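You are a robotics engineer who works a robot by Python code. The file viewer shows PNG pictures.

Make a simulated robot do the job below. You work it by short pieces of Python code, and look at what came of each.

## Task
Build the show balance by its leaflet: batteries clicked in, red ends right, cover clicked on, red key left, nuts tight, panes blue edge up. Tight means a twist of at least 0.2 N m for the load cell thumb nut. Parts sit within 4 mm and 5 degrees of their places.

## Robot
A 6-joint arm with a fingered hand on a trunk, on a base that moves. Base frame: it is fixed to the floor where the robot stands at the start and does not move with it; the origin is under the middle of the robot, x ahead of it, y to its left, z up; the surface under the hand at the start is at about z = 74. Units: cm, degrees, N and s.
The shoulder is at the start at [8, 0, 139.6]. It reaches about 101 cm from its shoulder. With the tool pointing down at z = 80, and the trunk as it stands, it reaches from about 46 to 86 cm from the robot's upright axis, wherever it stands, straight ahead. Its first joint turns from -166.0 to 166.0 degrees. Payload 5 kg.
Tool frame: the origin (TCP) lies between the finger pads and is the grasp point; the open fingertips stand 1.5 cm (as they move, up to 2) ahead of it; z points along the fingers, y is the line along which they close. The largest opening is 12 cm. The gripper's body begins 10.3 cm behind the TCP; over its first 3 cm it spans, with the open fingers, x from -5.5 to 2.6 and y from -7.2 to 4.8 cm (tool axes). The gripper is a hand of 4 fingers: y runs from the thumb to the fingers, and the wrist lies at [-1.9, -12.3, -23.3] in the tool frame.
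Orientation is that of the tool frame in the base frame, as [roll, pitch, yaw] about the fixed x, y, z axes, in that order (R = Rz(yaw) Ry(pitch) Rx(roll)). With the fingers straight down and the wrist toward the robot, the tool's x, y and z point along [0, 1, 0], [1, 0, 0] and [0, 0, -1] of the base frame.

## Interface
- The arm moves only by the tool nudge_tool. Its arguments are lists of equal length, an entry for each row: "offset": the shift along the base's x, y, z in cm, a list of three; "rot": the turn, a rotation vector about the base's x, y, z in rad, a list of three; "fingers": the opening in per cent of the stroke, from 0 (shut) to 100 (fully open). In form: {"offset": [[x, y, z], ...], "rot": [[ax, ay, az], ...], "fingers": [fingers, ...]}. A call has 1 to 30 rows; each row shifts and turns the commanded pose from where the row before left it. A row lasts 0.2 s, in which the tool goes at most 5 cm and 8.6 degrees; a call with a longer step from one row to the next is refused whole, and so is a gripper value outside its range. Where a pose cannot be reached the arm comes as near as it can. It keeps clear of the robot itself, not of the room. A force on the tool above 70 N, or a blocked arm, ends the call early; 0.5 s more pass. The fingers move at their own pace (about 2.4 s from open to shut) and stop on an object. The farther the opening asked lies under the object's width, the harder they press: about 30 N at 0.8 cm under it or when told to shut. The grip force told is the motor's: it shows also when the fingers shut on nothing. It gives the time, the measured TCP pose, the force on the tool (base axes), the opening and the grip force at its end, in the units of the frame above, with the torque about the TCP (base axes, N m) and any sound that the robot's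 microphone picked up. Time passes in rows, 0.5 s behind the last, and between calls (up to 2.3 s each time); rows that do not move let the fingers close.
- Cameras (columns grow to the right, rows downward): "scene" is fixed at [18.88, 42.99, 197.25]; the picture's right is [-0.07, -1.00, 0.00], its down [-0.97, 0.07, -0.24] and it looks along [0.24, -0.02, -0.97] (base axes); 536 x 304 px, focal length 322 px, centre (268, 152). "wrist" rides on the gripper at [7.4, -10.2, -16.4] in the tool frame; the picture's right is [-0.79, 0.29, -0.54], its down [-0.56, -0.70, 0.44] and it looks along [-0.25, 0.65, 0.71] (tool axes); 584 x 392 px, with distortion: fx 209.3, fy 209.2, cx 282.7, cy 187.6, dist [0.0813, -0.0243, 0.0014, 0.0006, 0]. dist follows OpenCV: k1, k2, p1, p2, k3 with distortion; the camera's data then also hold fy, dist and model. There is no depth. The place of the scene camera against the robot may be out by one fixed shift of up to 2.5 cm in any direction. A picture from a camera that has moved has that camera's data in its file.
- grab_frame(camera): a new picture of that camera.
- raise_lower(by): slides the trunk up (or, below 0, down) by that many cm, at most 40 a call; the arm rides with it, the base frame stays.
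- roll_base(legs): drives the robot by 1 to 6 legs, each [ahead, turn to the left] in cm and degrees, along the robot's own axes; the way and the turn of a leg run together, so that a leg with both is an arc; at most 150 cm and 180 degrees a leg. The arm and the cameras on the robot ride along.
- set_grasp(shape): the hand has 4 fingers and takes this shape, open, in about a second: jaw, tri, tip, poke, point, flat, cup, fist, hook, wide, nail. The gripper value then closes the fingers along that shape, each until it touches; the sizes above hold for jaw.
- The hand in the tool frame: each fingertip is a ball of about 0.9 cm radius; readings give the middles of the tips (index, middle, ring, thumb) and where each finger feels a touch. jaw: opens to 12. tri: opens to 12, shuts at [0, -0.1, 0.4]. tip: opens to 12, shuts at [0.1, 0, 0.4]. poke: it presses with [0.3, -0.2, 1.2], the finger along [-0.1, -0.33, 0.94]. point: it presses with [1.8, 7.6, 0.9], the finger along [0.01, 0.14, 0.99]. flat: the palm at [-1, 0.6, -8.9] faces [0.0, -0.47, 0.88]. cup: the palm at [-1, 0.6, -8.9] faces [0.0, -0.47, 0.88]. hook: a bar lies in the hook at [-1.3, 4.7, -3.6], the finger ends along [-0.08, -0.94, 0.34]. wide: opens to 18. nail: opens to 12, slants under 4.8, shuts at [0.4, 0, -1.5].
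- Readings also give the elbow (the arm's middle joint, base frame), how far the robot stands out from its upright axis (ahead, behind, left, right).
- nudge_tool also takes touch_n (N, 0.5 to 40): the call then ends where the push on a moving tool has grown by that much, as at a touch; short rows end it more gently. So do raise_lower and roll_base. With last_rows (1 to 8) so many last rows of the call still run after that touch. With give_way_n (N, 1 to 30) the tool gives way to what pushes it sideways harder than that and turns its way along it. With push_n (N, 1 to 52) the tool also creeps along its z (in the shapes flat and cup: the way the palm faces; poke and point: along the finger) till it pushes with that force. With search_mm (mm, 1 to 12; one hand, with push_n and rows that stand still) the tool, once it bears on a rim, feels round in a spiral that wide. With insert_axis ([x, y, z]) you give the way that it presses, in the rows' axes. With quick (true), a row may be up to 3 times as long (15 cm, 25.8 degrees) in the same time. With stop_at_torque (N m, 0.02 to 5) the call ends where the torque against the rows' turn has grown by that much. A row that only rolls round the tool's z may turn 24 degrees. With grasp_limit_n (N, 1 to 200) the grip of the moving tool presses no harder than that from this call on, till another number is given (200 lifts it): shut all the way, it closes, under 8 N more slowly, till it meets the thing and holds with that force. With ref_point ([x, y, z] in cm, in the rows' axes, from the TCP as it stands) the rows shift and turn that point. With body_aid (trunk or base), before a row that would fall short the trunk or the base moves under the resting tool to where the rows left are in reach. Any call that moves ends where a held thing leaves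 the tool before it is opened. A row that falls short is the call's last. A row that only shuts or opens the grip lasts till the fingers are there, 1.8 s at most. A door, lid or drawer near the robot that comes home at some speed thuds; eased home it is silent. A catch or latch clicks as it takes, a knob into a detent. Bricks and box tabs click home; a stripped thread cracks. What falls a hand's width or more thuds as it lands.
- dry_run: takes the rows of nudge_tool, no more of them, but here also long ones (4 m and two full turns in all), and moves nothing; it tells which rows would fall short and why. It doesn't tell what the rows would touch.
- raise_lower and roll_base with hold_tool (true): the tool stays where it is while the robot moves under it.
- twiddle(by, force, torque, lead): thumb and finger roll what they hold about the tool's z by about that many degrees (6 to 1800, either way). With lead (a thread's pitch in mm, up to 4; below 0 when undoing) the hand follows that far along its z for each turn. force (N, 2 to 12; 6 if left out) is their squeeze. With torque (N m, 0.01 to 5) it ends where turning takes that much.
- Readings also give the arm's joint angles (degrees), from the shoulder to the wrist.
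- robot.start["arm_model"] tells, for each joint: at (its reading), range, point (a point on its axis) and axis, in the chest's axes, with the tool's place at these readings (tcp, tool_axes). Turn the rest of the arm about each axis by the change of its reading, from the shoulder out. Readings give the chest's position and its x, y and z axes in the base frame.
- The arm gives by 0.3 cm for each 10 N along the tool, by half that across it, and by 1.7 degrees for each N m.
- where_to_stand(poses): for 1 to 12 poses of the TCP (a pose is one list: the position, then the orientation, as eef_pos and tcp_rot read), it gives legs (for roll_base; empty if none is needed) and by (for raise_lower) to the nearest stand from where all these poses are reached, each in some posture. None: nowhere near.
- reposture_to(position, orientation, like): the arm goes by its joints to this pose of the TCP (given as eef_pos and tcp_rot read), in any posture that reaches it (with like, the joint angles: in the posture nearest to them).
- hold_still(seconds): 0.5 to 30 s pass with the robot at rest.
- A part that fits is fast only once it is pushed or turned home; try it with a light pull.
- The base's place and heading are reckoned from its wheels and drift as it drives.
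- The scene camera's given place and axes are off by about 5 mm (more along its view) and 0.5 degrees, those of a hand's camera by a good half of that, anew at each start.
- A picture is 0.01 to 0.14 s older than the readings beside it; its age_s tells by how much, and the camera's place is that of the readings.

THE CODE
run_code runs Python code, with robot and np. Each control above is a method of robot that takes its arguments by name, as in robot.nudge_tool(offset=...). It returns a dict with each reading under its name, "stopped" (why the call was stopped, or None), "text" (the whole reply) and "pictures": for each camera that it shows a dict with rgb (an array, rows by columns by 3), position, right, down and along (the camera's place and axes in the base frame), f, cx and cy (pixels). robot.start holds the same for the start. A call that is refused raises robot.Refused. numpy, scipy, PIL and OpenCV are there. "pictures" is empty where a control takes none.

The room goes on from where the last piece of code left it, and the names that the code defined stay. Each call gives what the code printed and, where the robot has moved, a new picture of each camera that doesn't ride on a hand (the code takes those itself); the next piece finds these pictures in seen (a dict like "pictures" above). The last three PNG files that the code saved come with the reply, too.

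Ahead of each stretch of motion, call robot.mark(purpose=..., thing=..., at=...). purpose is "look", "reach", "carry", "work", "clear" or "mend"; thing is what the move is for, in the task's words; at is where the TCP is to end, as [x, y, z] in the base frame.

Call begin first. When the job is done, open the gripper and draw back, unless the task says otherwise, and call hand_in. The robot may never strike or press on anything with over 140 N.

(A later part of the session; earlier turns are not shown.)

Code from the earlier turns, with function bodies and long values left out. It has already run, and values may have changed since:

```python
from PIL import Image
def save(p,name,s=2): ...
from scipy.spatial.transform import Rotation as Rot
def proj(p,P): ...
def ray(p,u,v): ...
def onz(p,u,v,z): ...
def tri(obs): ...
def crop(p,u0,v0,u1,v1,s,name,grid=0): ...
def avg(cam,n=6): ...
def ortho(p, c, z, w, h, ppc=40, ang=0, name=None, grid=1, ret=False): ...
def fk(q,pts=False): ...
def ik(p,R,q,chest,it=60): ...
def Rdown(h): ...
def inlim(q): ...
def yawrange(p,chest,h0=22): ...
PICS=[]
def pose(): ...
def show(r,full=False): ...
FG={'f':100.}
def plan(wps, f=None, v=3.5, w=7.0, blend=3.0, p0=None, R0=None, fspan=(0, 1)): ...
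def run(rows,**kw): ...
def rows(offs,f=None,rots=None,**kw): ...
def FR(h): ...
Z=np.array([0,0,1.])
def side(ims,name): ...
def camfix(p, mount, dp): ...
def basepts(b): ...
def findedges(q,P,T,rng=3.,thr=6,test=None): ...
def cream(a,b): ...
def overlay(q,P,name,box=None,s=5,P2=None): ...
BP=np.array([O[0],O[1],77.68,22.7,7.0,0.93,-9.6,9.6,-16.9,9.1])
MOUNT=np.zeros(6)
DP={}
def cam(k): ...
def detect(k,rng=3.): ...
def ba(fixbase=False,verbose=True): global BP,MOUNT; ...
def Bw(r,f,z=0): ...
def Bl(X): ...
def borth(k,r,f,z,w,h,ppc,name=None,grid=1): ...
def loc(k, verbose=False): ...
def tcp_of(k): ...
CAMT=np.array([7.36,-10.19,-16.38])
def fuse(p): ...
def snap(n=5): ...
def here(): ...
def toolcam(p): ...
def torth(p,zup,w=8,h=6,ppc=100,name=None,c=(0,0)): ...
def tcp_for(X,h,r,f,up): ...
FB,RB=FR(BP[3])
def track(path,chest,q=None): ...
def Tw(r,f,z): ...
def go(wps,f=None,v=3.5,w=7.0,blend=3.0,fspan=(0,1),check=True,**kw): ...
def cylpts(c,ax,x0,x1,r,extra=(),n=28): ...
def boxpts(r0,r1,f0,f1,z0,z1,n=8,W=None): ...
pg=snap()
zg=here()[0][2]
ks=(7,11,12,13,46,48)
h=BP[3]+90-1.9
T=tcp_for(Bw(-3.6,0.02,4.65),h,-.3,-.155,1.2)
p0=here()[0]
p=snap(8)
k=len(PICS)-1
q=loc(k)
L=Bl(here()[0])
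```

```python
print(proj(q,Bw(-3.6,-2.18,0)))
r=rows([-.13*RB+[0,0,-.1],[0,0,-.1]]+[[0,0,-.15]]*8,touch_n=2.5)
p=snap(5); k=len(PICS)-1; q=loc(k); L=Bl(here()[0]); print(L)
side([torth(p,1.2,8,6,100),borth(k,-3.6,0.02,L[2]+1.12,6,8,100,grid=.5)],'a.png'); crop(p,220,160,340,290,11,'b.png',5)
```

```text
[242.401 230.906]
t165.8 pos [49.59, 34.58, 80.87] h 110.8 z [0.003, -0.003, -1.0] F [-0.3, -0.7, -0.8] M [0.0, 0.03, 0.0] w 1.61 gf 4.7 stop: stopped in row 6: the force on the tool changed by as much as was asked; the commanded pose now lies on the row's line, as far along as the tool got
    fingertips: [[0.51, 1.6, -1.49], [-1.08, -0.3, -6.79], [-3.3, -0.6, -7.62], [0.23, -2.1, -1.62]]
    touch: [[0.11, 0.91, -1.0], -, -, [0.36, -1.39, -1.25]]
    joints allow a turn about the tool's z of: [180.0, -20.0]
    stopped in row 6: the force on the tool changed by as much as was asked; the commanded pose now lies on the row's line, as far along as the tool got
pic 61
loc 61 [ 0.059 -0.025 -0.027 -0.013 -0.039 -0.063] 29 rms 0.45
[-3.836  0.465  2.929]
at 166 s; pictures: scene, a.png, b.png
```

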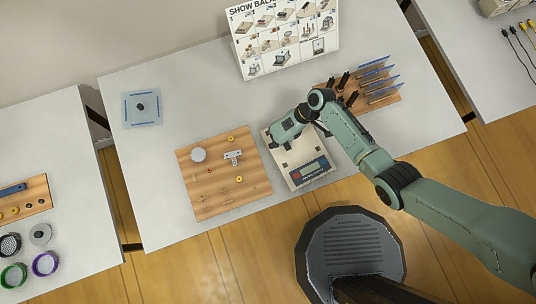

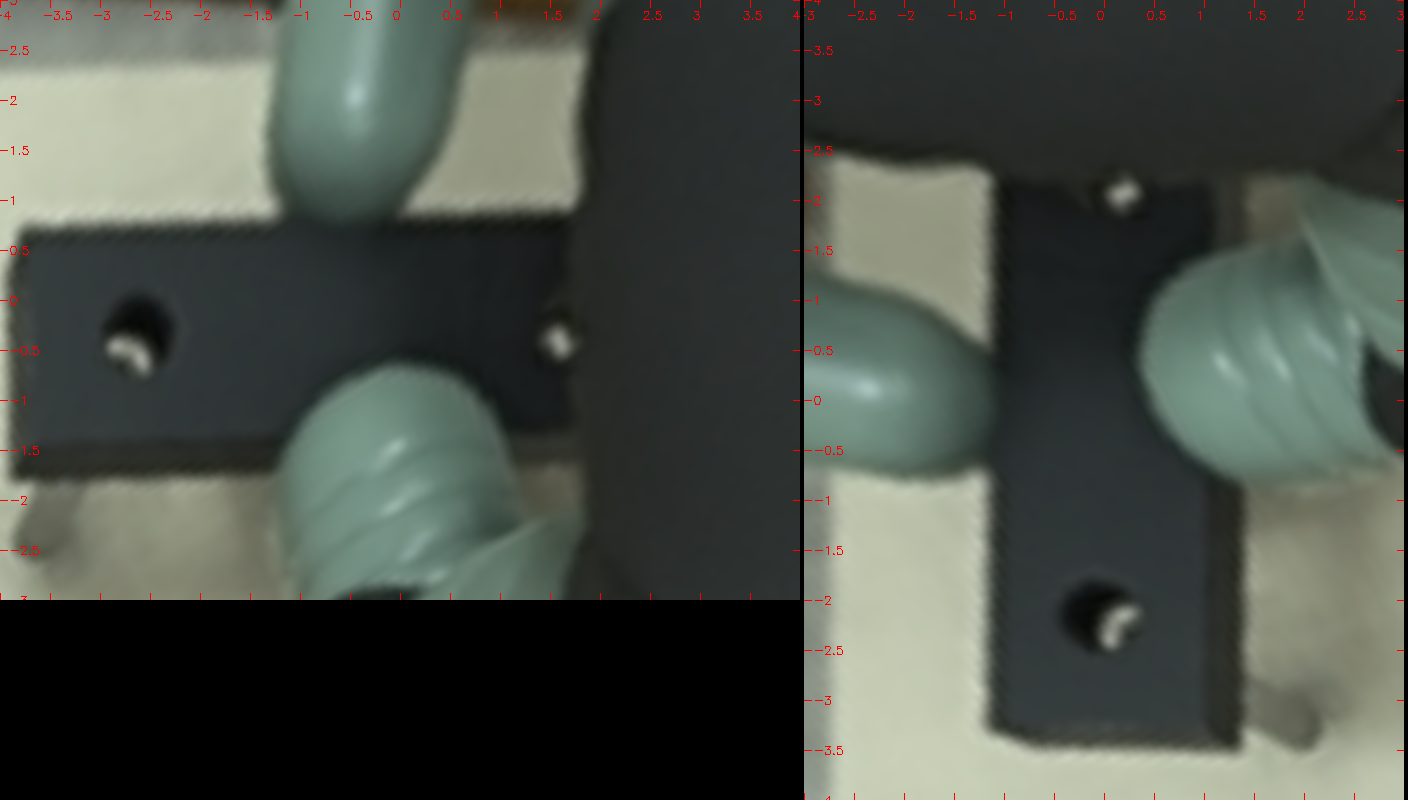

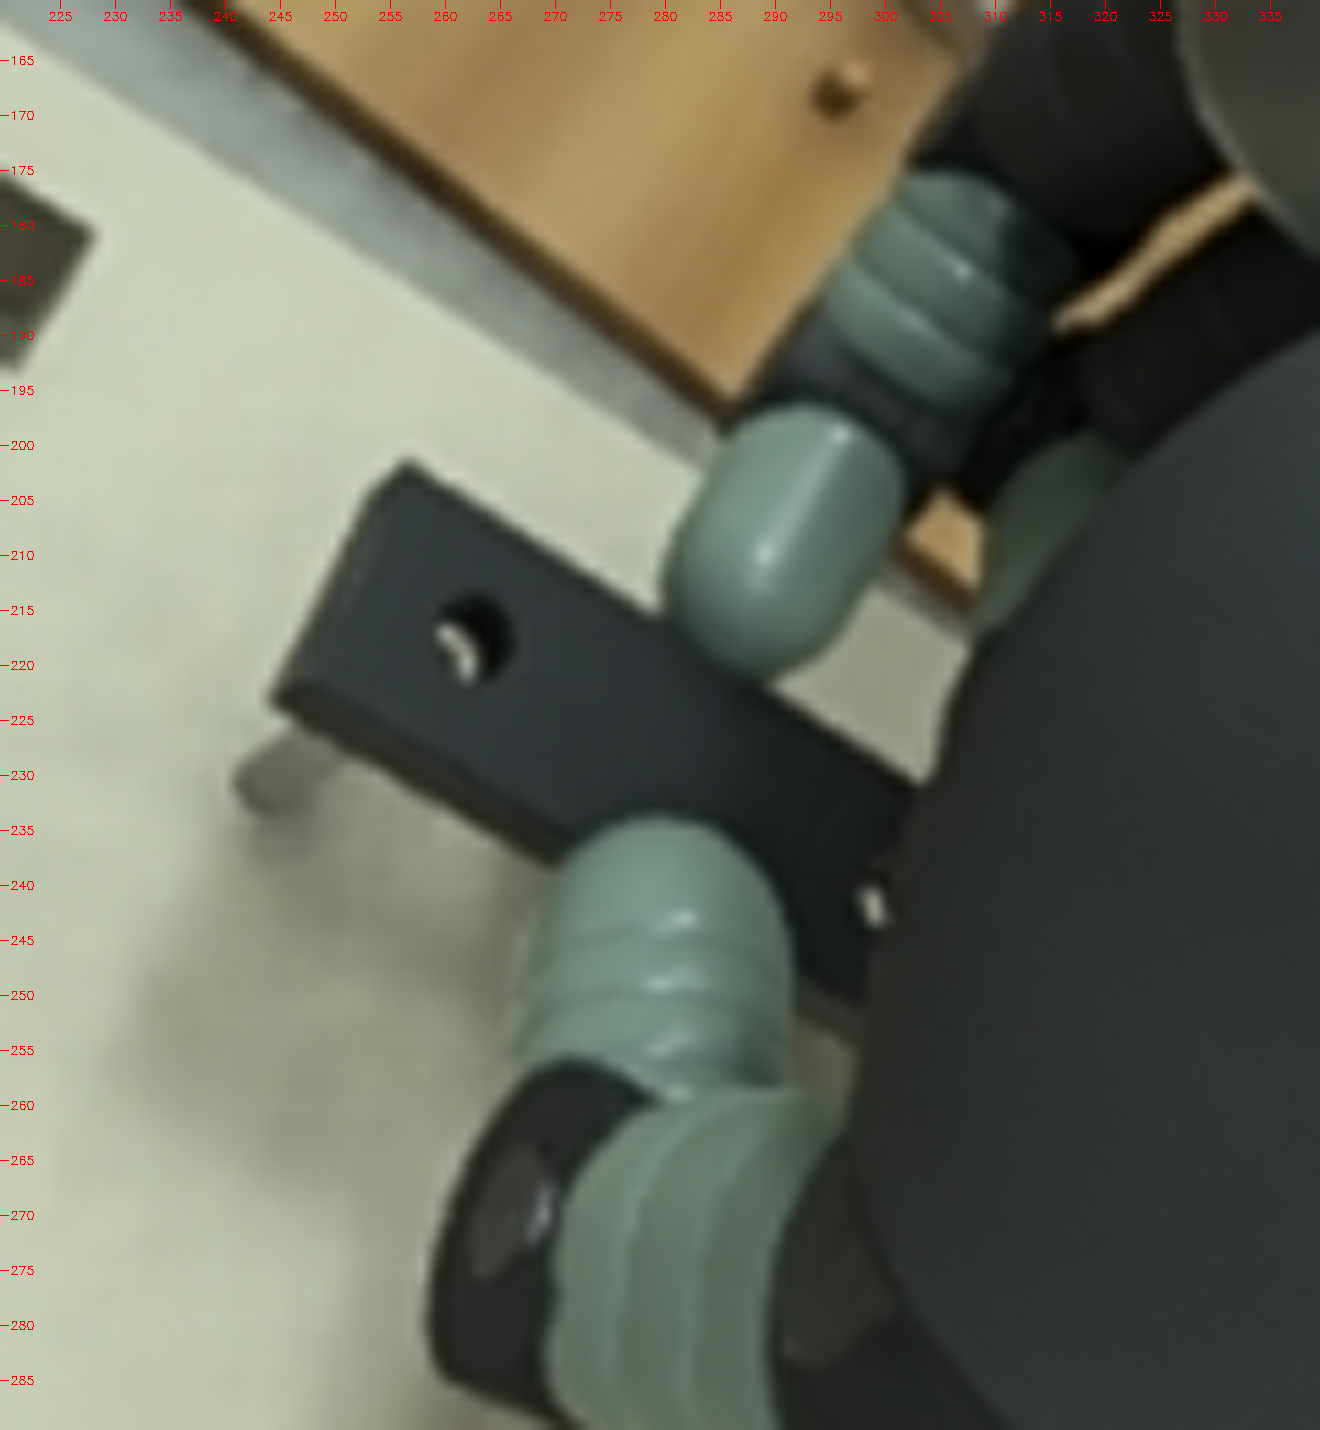

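```python
r=rows([.05*RB-.03*FB-.05*Z,.05*RB-.03*FB-.05*Z,-.08*Z]+[[0,0,-.12]]*7,touch_n=4)
p=snap(5); k=len(PICS)-1; q=loc(k); L=Bl(here()[0]); print(L)
side([torth(p,1.2,8,6,100),borth(k,-3.6,0.02,L[2]+1.12,6,8,100,grid=.5)],'a.png')
```

```text
t168.2 pos [49.64, 34.4, 79.91] h 110.8 z [0.001, -0.003, -1.0] F [0.4, 0.5, 0.4] M [-0.02, -0.02, -0.01] w 1.67 gf 5.1 stop: None
    fingertips: [[0.51, 1.6, -1.49], [-1.08, -0.3, -6.79], [-3.3, -0.6, -7.62], [0.23, -2.1, -1.62]]
    touch: [[0.06, 0.91, -0.99], -, -, [0.28, -1.32, -1.21]]
    joints allow a turn about the tool's z of: [180.0, -20.0]
pic 62
loc 62 [-0.095 -0.046  0.038 -0.    -0.043  0.014] 28 rms 0.44
[-3.778  0.329  1.982]
at 168 s; pictures: scene, a.png
```

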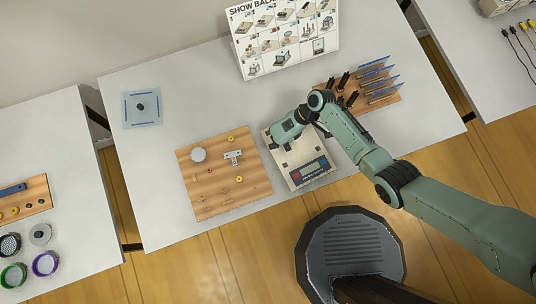

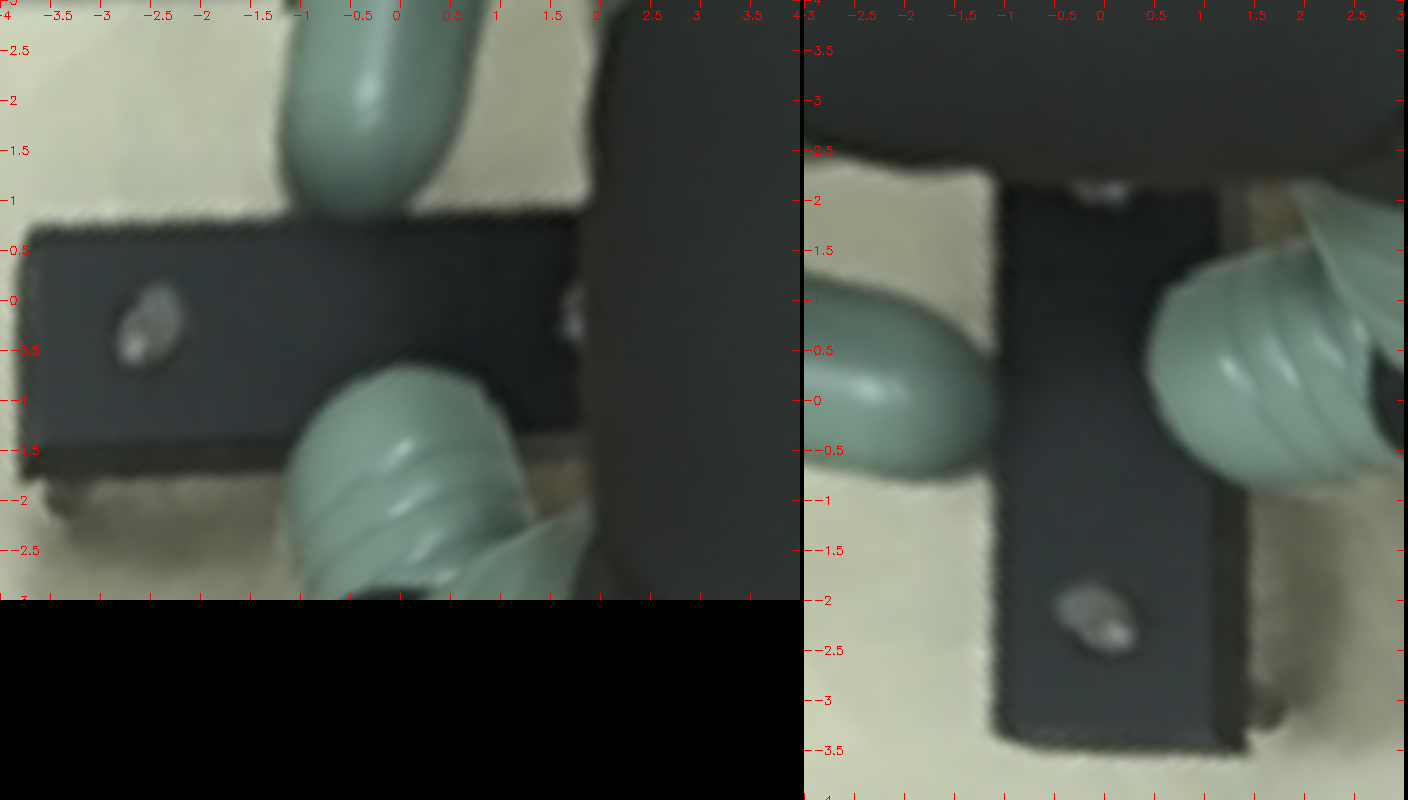

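```python
r=rows([[0,0,-.35]]*5+[[0,0,-.2]]*7,touch_n=3.5)
p=snap(5); k=len(PICS)-1; q=loc(k); L=Bl(here()[0]); print(L)
crop(p,220,160,340,290,11,'b.png',5)
CT=np.mean([q['tR'].T@np.c_[q['right'],q['down'],q['along']] for q in PICS],0); U,_,Vt=np.linalg.svd(CT); CT=U@Vt
print(np.mean([q['tR'].T@(q['pos0']-q['tp0']) for q in PICS],0), np.std([np.degrees(Rot.from_matrix(q['tR'].T@np.c_[q['right'],q['down'],q['along']]@CT.T).as_rotvec()) for q in PICS],0))
def toolcam(p):
    q=dict(p); q['tR']=np.eye(3); q['tp']=np.zeros(3); q['position']=CAMT.copy(); q['right'],q['down'],q['along']=CT.T
    q=camfix(q,MOUNT,np.zeros(6)); M=np.array([[0,1,0],[1,0,0],[0,0,-1.]])
    for kk in ('position','right','down','along'): q[kk]=M@q[kk]
    return q
LC=np.array([46.9,53.8,76.0])
Image.fromarray(np.vstack([np.hstack([ortho(cam(k),LC,76.2,10,10,58,12,grid=1) for k in ks]) for ks in ((0,7,9),(13,17,18))])).save('a.png')
```

```text
t170.6 pos [49.57, 34.44, 77.69] h 110.8 z [0.005, -0.002, -1.0] F [-0.5, -0.9, 1.2] M [0.01, -0.04, 0.06] w 1.68 gf 4.9 stop: stopped in row 10: the force on the tool changed by as much as was asked; the commanded pose now lies on the row's line, as far along as the tool got
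    fingertips: [[0.51, 1.6, -1.49], [-1.08, -0.3, -6.79], [-3.3, -0.6, -7.62], [0.27, -1.97, -1.63]]
    touch: [[0.28, 0.91, -1.08], [-1.7, 0.0, -3.86], -, [0.38, -1.33, -1.15]]
    joints allow a turn about the tool's z of: [170.0, -10.0]
    stopped in row 10: the force on the tool changed by as much as was asked; the commanded pose now lies on the row's line, as far along as the tool got
pic 63
loc 63 [ 0.029 -0.033 -0.001  0.003  0.006 -0.014] 25 rms 0.44
[-3.819  0.38  -0.184]
[  7.289 -10.176 -16.419] [0.076 0.093 0.076]
at 171 s; pictures: scene, b.png, a.png
```

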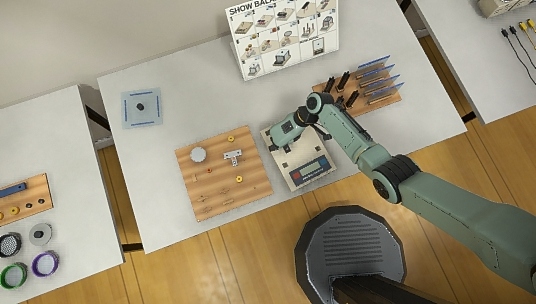

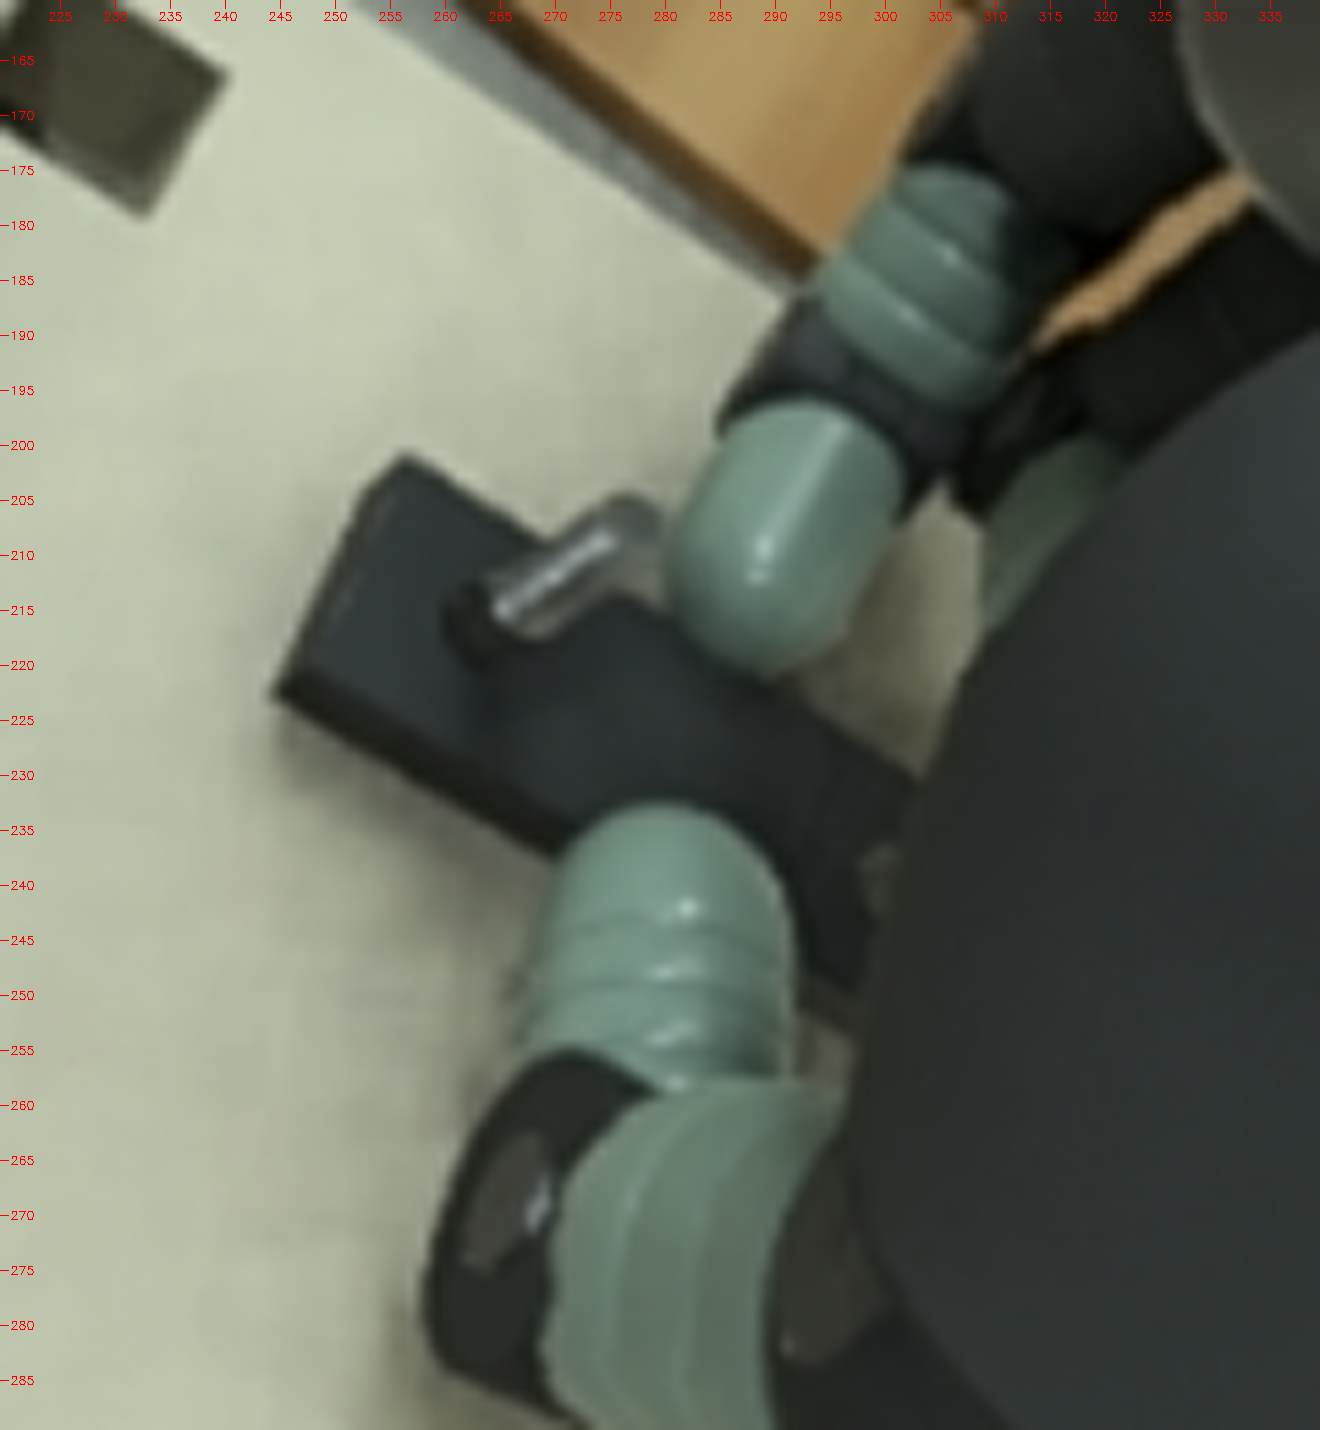

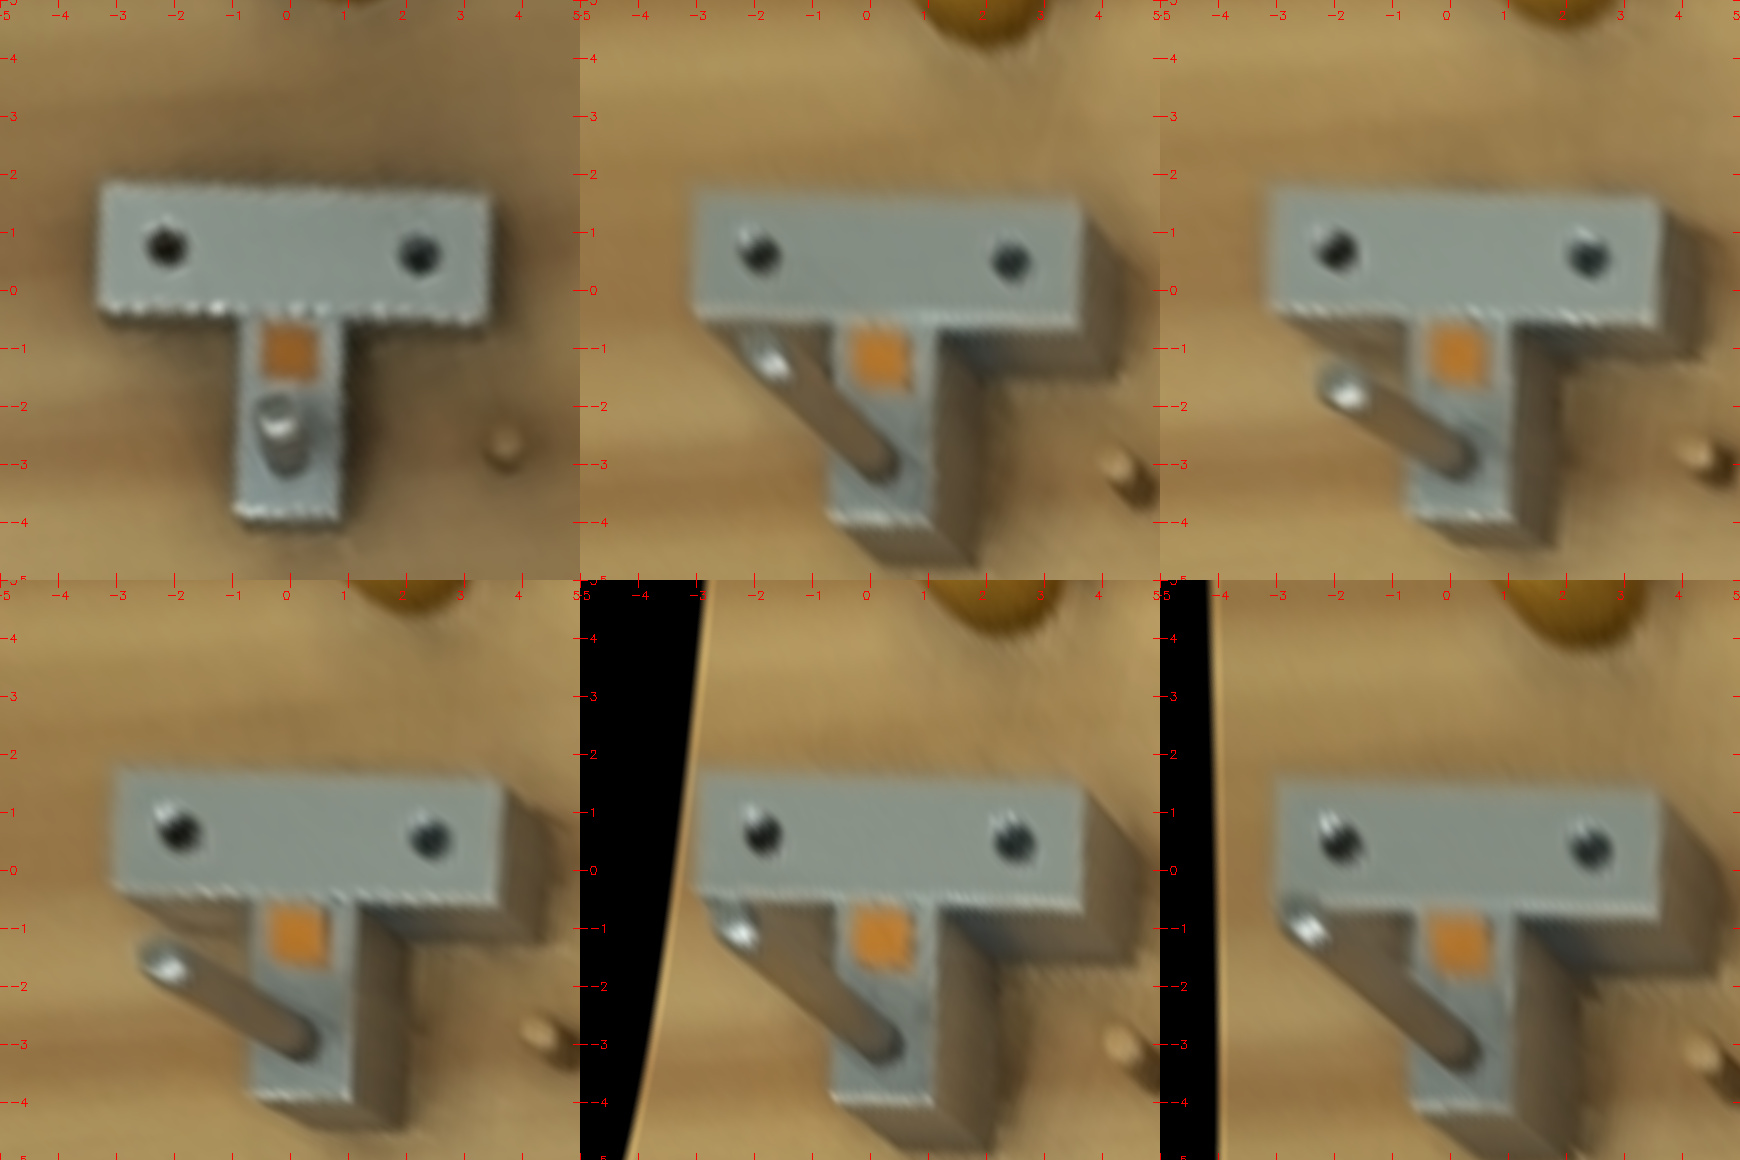

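```python
robot.mark(purpose='clear',thing='spacer',at=(here()[0]+[0,0,6.3]).tolist())
r=rows([[0,0,0],[0,0,.1],[0,0,.3],[0,0,.8],[0,0,1.5],[0,0,2],[0,0,1.6]],f=26)
p=snap(); k=len(PICS)-1; q=loc(k)
borth(k,-3.6,0,.6,9,10,90,'a.png',.5)
def reach(p,h,cz):
    q,e,ok=track([(np.array(p,float),x) for x in np.linspace(20,h,12)],(0,0,cz)); return (int(q[3]),int(q[5]),float(e),ok)
for cz in (128,132,136,140):
    print(cz,'cell',reach((46,53.6,76.3),10,cz),'place',reach(Bw(-2,0,7),113,cz),'nut2',reach((53.3,53,76),20,cz),'ring',reach((42.5,64,76),20,cz),reach((42.5,64,76),55,cz),'pan',reach((49,68.5,77),20,cz),reach((49,68.5,77),55,cz),'post',reach(Bw(-7,-7,22),23,cz),reach(Bw(-7,-7,22),113,cz))
```

```text
t173.3 pos [49.49, 34.39, 83.99] h 110.7 z [0.0, 0.004, -1.0] F [0.8, 0.2, 0.9] M [0.0, -0.02, -0.01] w 3.11 gf 0.1 stop: None
    fingertips: [[0.41, 2.53, -1.42], [-1.16, -0.42, -5.34], [-3.32, -0.83, -6.62], [0.3, -2.63, -1.67]]
    joints allow a turn about the tool's z of: [200.0, -40.0]
pic 64
loc 64 [ 0.046  0.024  0.065  0.006 -0.019 -0.014] 38 rms 0.41
128 cell (79, -82, 0.0, True) place (94, -114, 0.0, True) nut2 (73, -73, 0.0, True) ring (59, -73, 0.0, True) (67, -64, 0.0, True) pan (24, -57, 0.01, True) (40, -52, 0.0, True) post (135, -124, 0.0, False) (115, -130, 0.0, False)
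132 cell (73, -77, 0.0, True) place (90, -109, 0.0, True) nut2 (67, -67, 0.0, True) ring (52, -67, 0.0, True) (60, -58, 0.0, True) pan (9, -47, 1.74, True) (26, -42, 0.0, True) post (133, -118, 0.0, False) (114, -126, 0.0, False)
136 cell (66, -71, 0.0, True) place (86, -105, 0.0, True) nut2 (59, -60, 0.0, True) ring (42, -60, 0.0, True) (52, -50, 0.0, True) pan (9, -44, 3.59, True) (9, -30, 1.74, True) post (131, -111, 0.0, True) (112, -122, 0.0, False)
140 cell (58, -65, 0.0, True) place (81, -100, 0.0, True) nut2 (50, -53, 0.0, True) ring (24, -49, 0.01, True) (41, -42, 0.0, True) pan (9, -41, 5.67, True) (9, -27, 3.67, True) post (129, -104, 0.0, True) (110, -118, 0.0, False)
at 173 s; pictures: scene, a.png
```

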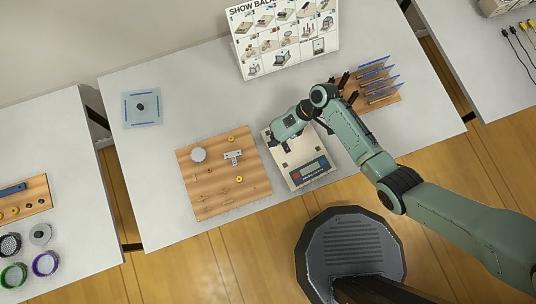

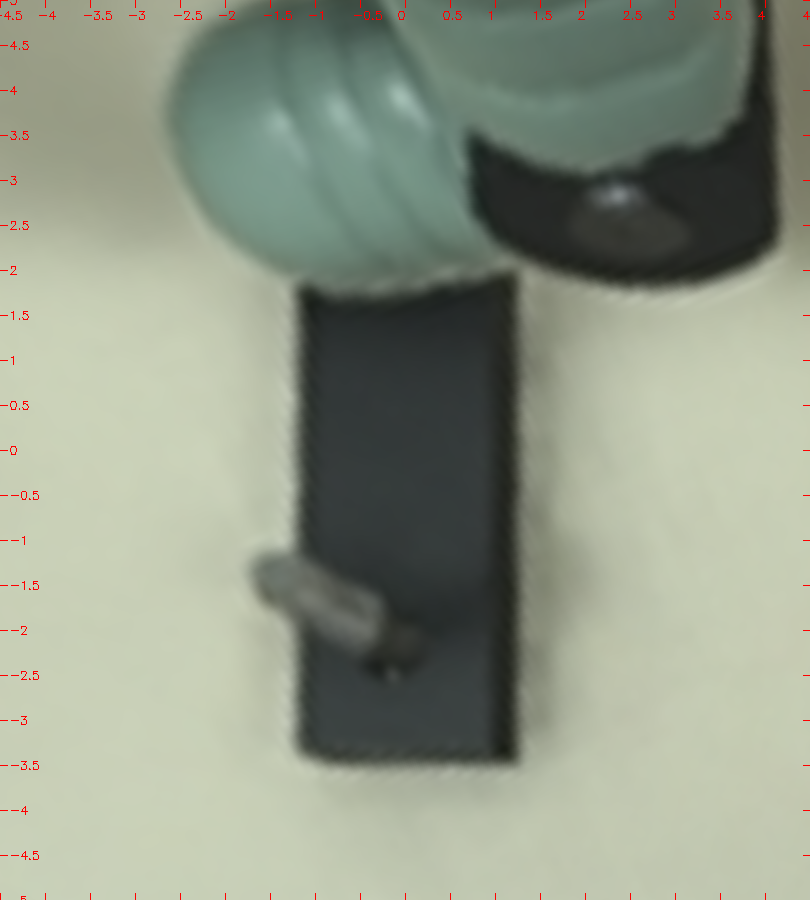

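```python
F12,R12=FR(12); F10,R10=FR(10); LH=np.array([46.9,53.8,75.95])+.03*R12+.65*F12   # middle between the holes
T=LH-1.75*F10; 
robot.mark(purpose='reach',thing='load cell',at=[T[0],T[1],76.2])
show(robot.raise_lower(by=-19.5,hold_tool=True))
show(robot.set_grasp(shape='tip')); FG['f']=100
go([(T+[0,-2,8],Rdown(18)),(T+[0,0,4.8],Rdown(10))],f=58,v=3,w=7.5,blend=2)
p=snap(); k=len(PICS)-1
side([ortho(cam(k),LH,z,9,12,90,10,grid=.5) for z in (75.95,)]+[ortho(cam(0),LH,75.95,9,12,90,10,grid=.5)],'a.png')
```

```text
t176.6 pos [49.51, 34.43, 84.01] h 110.7 z [-0.001, 0.003, -1.0] F [0.2, 0.1, -0.3] M [-0.02, 0.02, 0.01] w 3.11 gf 0.1 stop: None
    fingertips: [[0.41, 2.53, -1.42], [-1.21, -0.37, -5.52], [-3.32, -0.83, -6.62], [0.3, -2.63, -1.67]]
t177.5 pos [49.5, 34.42, 83.95] h 110.7 z [-0.001, 0.003, -1.0] F [0.0, -0.3, 0.0] M [0.0, -0.02, 0.01] w 11.04 gf 0.1 stop: None
    fingertips: [[0.01, 6.55, 0.34], [-1.21, -0.37, -5.52], [-3.32, -0.83, -6.62], [0.13, -6.82, 0.27]]
t181.2 pos [45.79, 53.52, 80.86] h 10.2 z [-0.003, -0.006, -1.0] F [-0.4, 0.0, 0.1] M [0.03, 0.03, -0.01] w 7.06 gf 0.1 stop: None
    fingertips: [[-0.01, 4.36, 0.48], [-1.21, -0.37, -5.52], [-3.32, -0.83, -6.62], [-0.11, -4.49, 0.4]]
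    joints allow a turn about the tool's z of: [70.0, -140.0]
pic 65
at 181 s; pictures: scene, a.png
```

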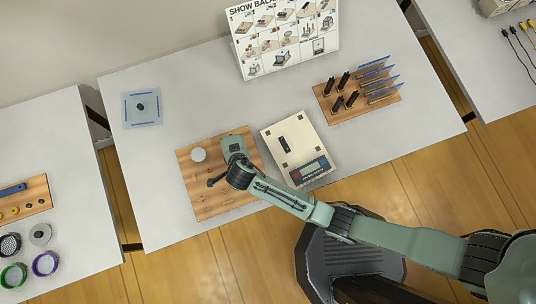

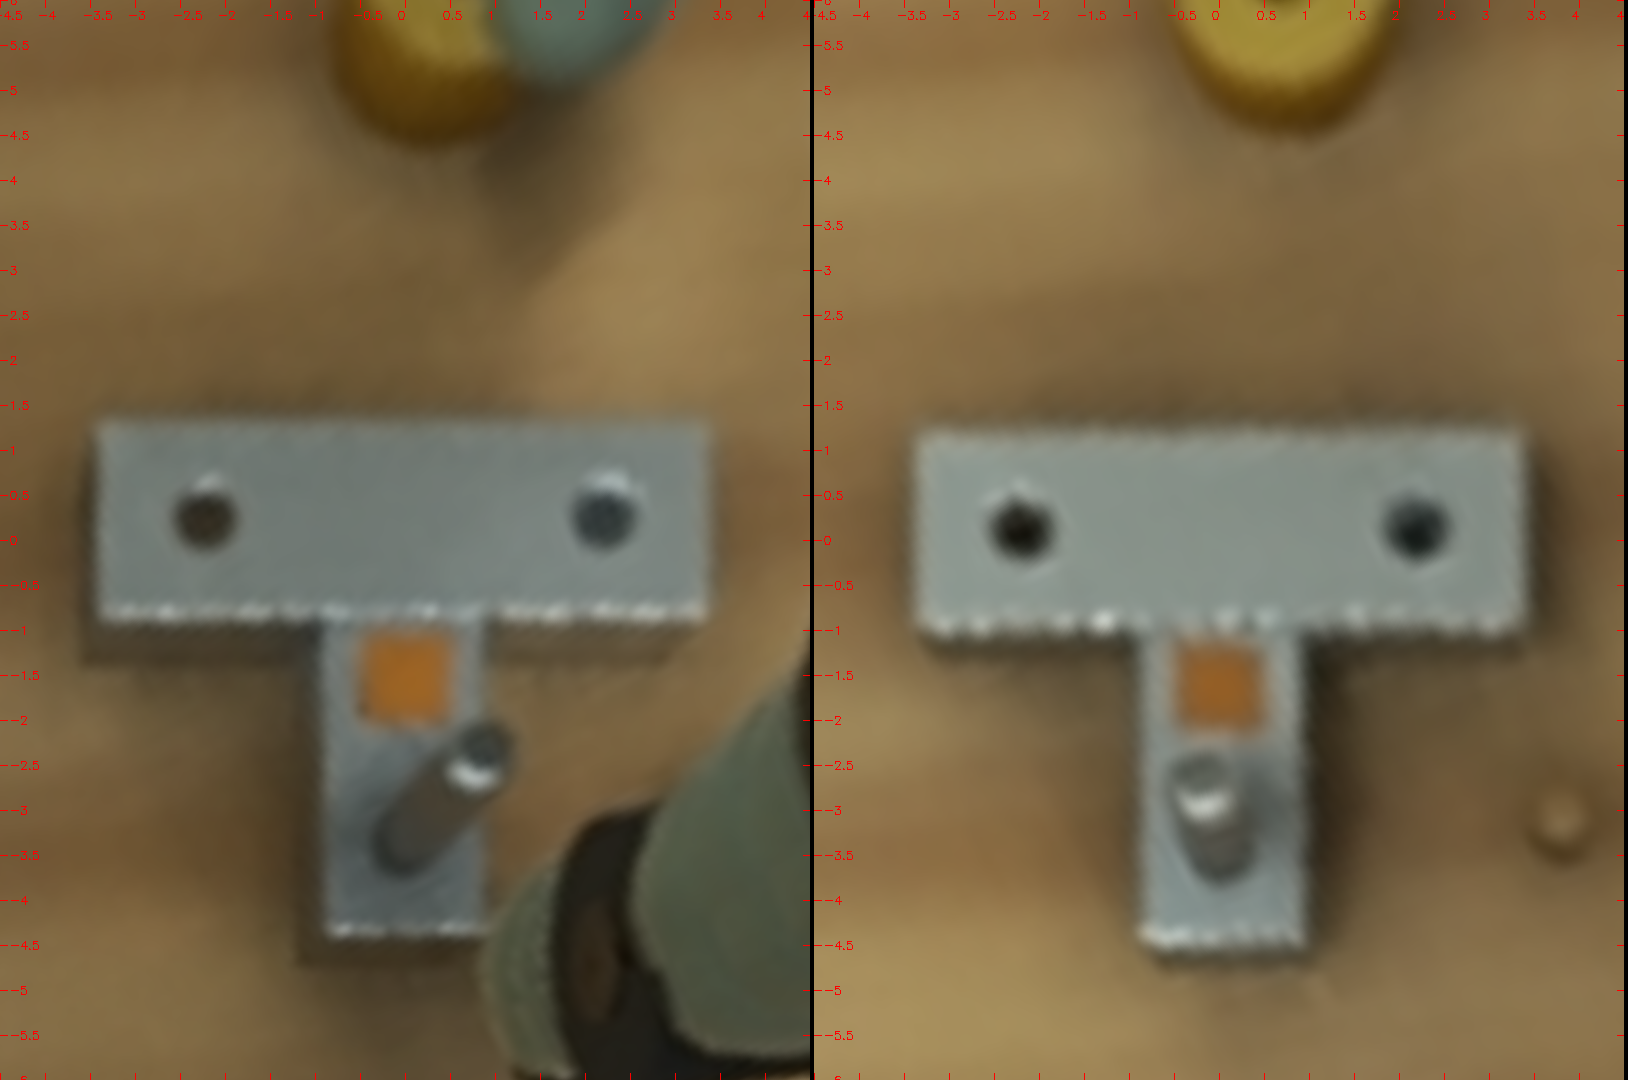

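```python
T=LH-1.58*F10-.06*R10; T[2]=76.3
go([(T+[0,0,2.2],Rdown(10.1)),(T,None)],v=1.2,blend=.5)
r=rows([[0,0,0]]*3,f=0,grasp_limit_n=10)
robot.mark(purpose='carry',thing='load cell',at=Bw(-2,0,2.1).tolist())
pg=snap(); zg=here()[0][2]; UP=76.05-zg; print(UP)
r=rows([[0,0,.4],[0,0,.8],[0,0,1.2],[0,0,1.2],[0,0,.8]])
p=snap(); side([torth(pg,UP,9,9,95),torth(p,UP,9,9,95)],'a.png')
```

```text
t182.6 pos [46.01, 53.57, 76.29] h 10.3 z [0.001, 0.002, -1.0] F [0.5, -1.2, 1.2] M [0.01, -0.07, -0.02] w 7.02 gf 0.0 stop: None
    fingertips: [[-0.01, 4.36, 0.48], [-1.21, -0.37, -5.52], [-3.32, -0.83, -6.62], [-0.11, -4.49, 0.4]]
    touch: [[0.37, 4.83, 1.52], -, -, [0.39, -5.12, 1.48]]
    joints allow a turn about the tool's z of: [60.0, -130.0]
t183.7 pos [46.01, 53.61, 76.33] h 10.2 z [0.001, 0.005, -1.0] F [0.8, -0.5, 3.3] M [0.02, 0.0, 0.0] w 5.49 gf 3.5 stop: None
    mean force: [0.15, -0.09, 2.99]
    fingertips: [[-0.03, 3.6, 0.49], [-1.21, -0.37, -5.52], [-3.32, -0.83, -6.62], [-0.01, -3.81, 0.37]]
    touch: [[0.2, 3.57, 1.33], -, -, [0.32, -3.76, 1.08]]
    joints allow a turn about the tool's z of: [60.0, -130.0]
pic 66
-0.32474871963189855
t185.2 pos [46.09, 53.8, 80.64] h 10.3 z [-0.001, 0.005, -1.0] F [0.4, 0.1, -1.1] M [0.0, 0.0, -0.01] w 5.28 gf 10.0 stop: None
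    fingertips: [[0.0, 3.45, 0.51], [-1.06, -0.33, -6.88], [-3.31, -0.5, -7.71], [-0.02, -3.76, 0.3]]
    touch: [[0.0, 2.78, 0.41], -, -, [-0.01, -2.89, 0.27]]
    joints allow a turn about the tool's z of: [60.0, -140.0]
pic 67
at 185 s; pictures: scene, a.png
```

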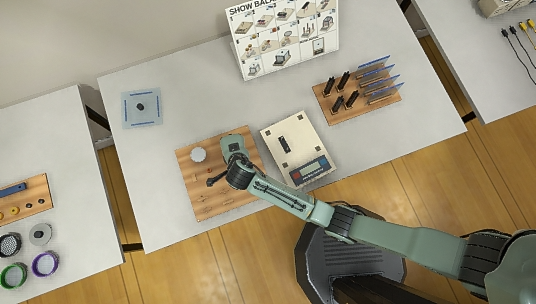

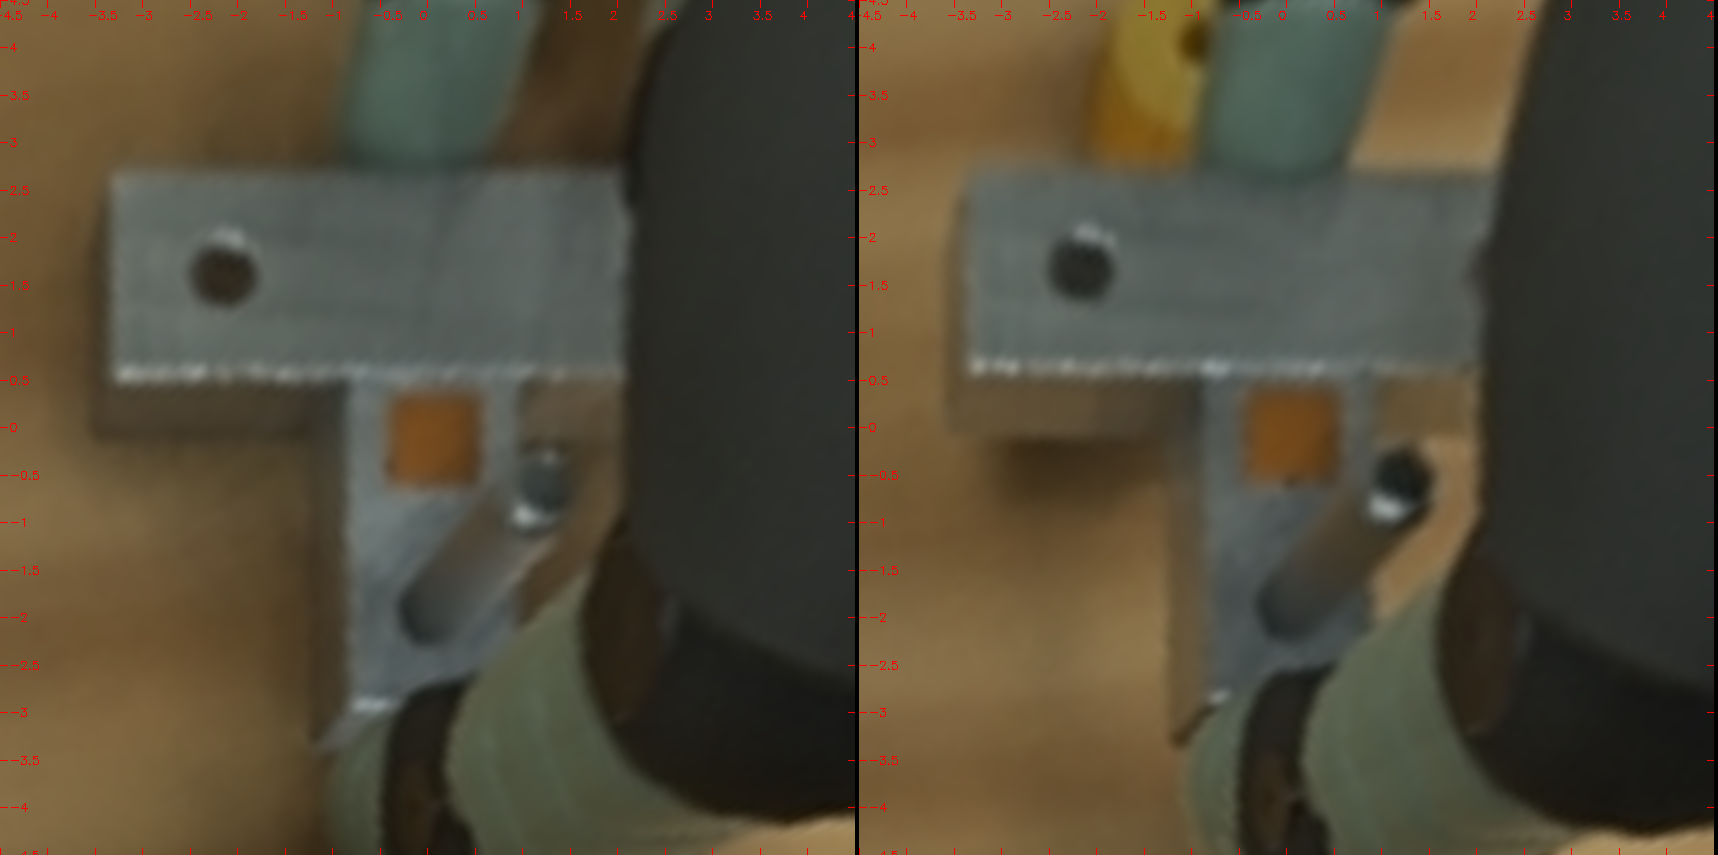

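```python
h=BP[3]+90; T=tcp_for(Bw(-3.6,0.02,5.15),h,.03,1.65,-.32)
p0=here()[0]
go([(p0+[0,-2,3.5],Rdown(20)),(T+[0,.5,1.3],Rdown(h-2)),(T,Rdown(h))],v=2.5,w=7,blend=1.2)
p=snap(6); k=len(PICS)-1; q=loc(k); L=Bl(here()[0]); print(L)
side([torth(p,-.32,9,9,95),borth(k,-3.6,0.02,L[2]-.32,8,8,105,grid=.5)],'a.png')
```

```text
t187.1 pos [46.87, 47.2, 84.27] h 42.3 z [0.007, -0.005, -1.0] F [0.7, -0.2, -0.8] M [0.04, -0.03, 0.02] w 2.55 gf 0.1 stop: stopped in row 8: the held thing left the tool; the commanded pose is now the measured one
    fingertips: [[0.12, 2.22, 0.52], [-1.06, -0.48, -5.56], [-3.26, -0.89, -6.67], [0.02, -2.54, 0.41]]
    joints allow a turn about the tool's z of: [90.0, -140.0]
    heard: thud
    stopped in row 8: the held thing left the tool; the commanded pose is now the measured one
pic 68
loc 68 [ 0.075  0.046  0.038 -0.024 -0.019  0.077] 31 rms 0.36
[-16.602   3.013   6.361]
at 187 s; pictures: scene, a.png
```

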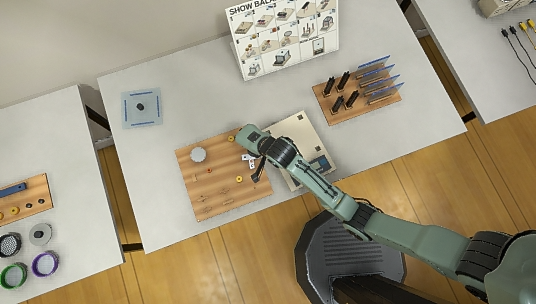

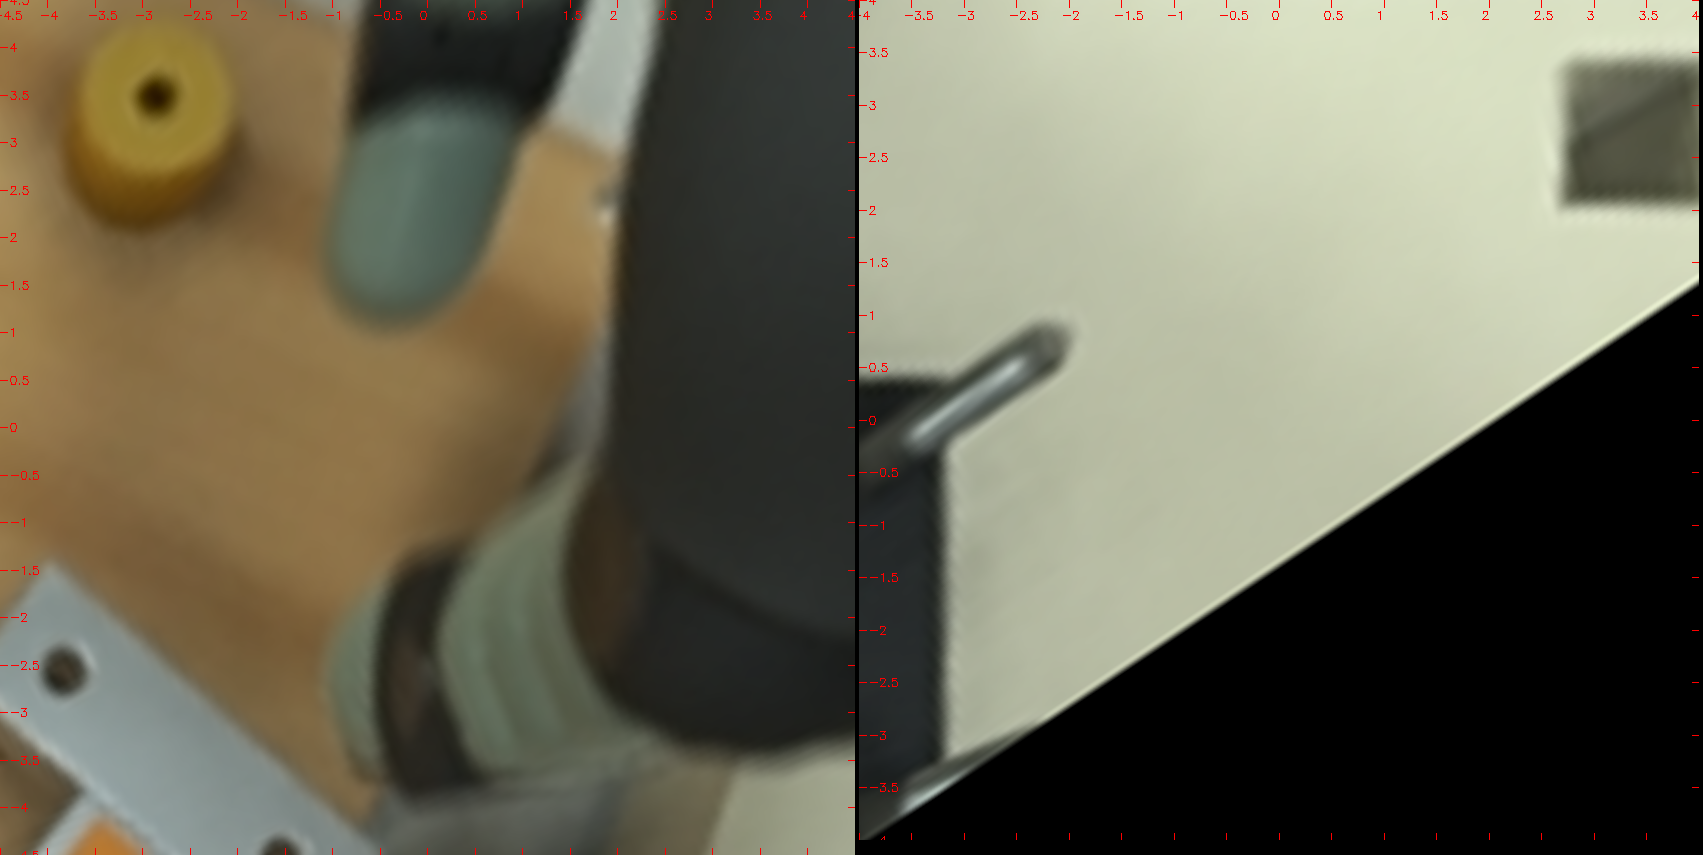

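```python
k=68; save(PICS[k],'a.png',3)
side([ortho(cam(k),(45,48),75.92,16,16,55,16.6),ortho(seen['scene'],(46.6,48.6),75.92,16,16,55,16.6)],'b.png')
Image.fromarray(np.vstack([np.hstack([torth(PICS[i],1.4,6.5,3.5,130,c=(-.3,1.5)) for i in ii]) for ii in ((12,13),(14,15),(16,16))])).save('c.png')
q=toolcam(PICS[9])
for uv in ((311,219),(305,220),(300,226),(304,230)):
    d=ray(q,*uv); print(uv,q['position']+d*(-1.15-q['position'][1])/d[1])
```

```text
(311, 219) [ 1.15  -1.15   3.074]
(305, 220) [ 1.44  -1.15   2.085]
(300, 226) [ 0.97  -1.15   1.473]
(304, 230) [ 0.188 -1.15   2.381]
at 187 s; pictures: a.png, b.png, c.png
```

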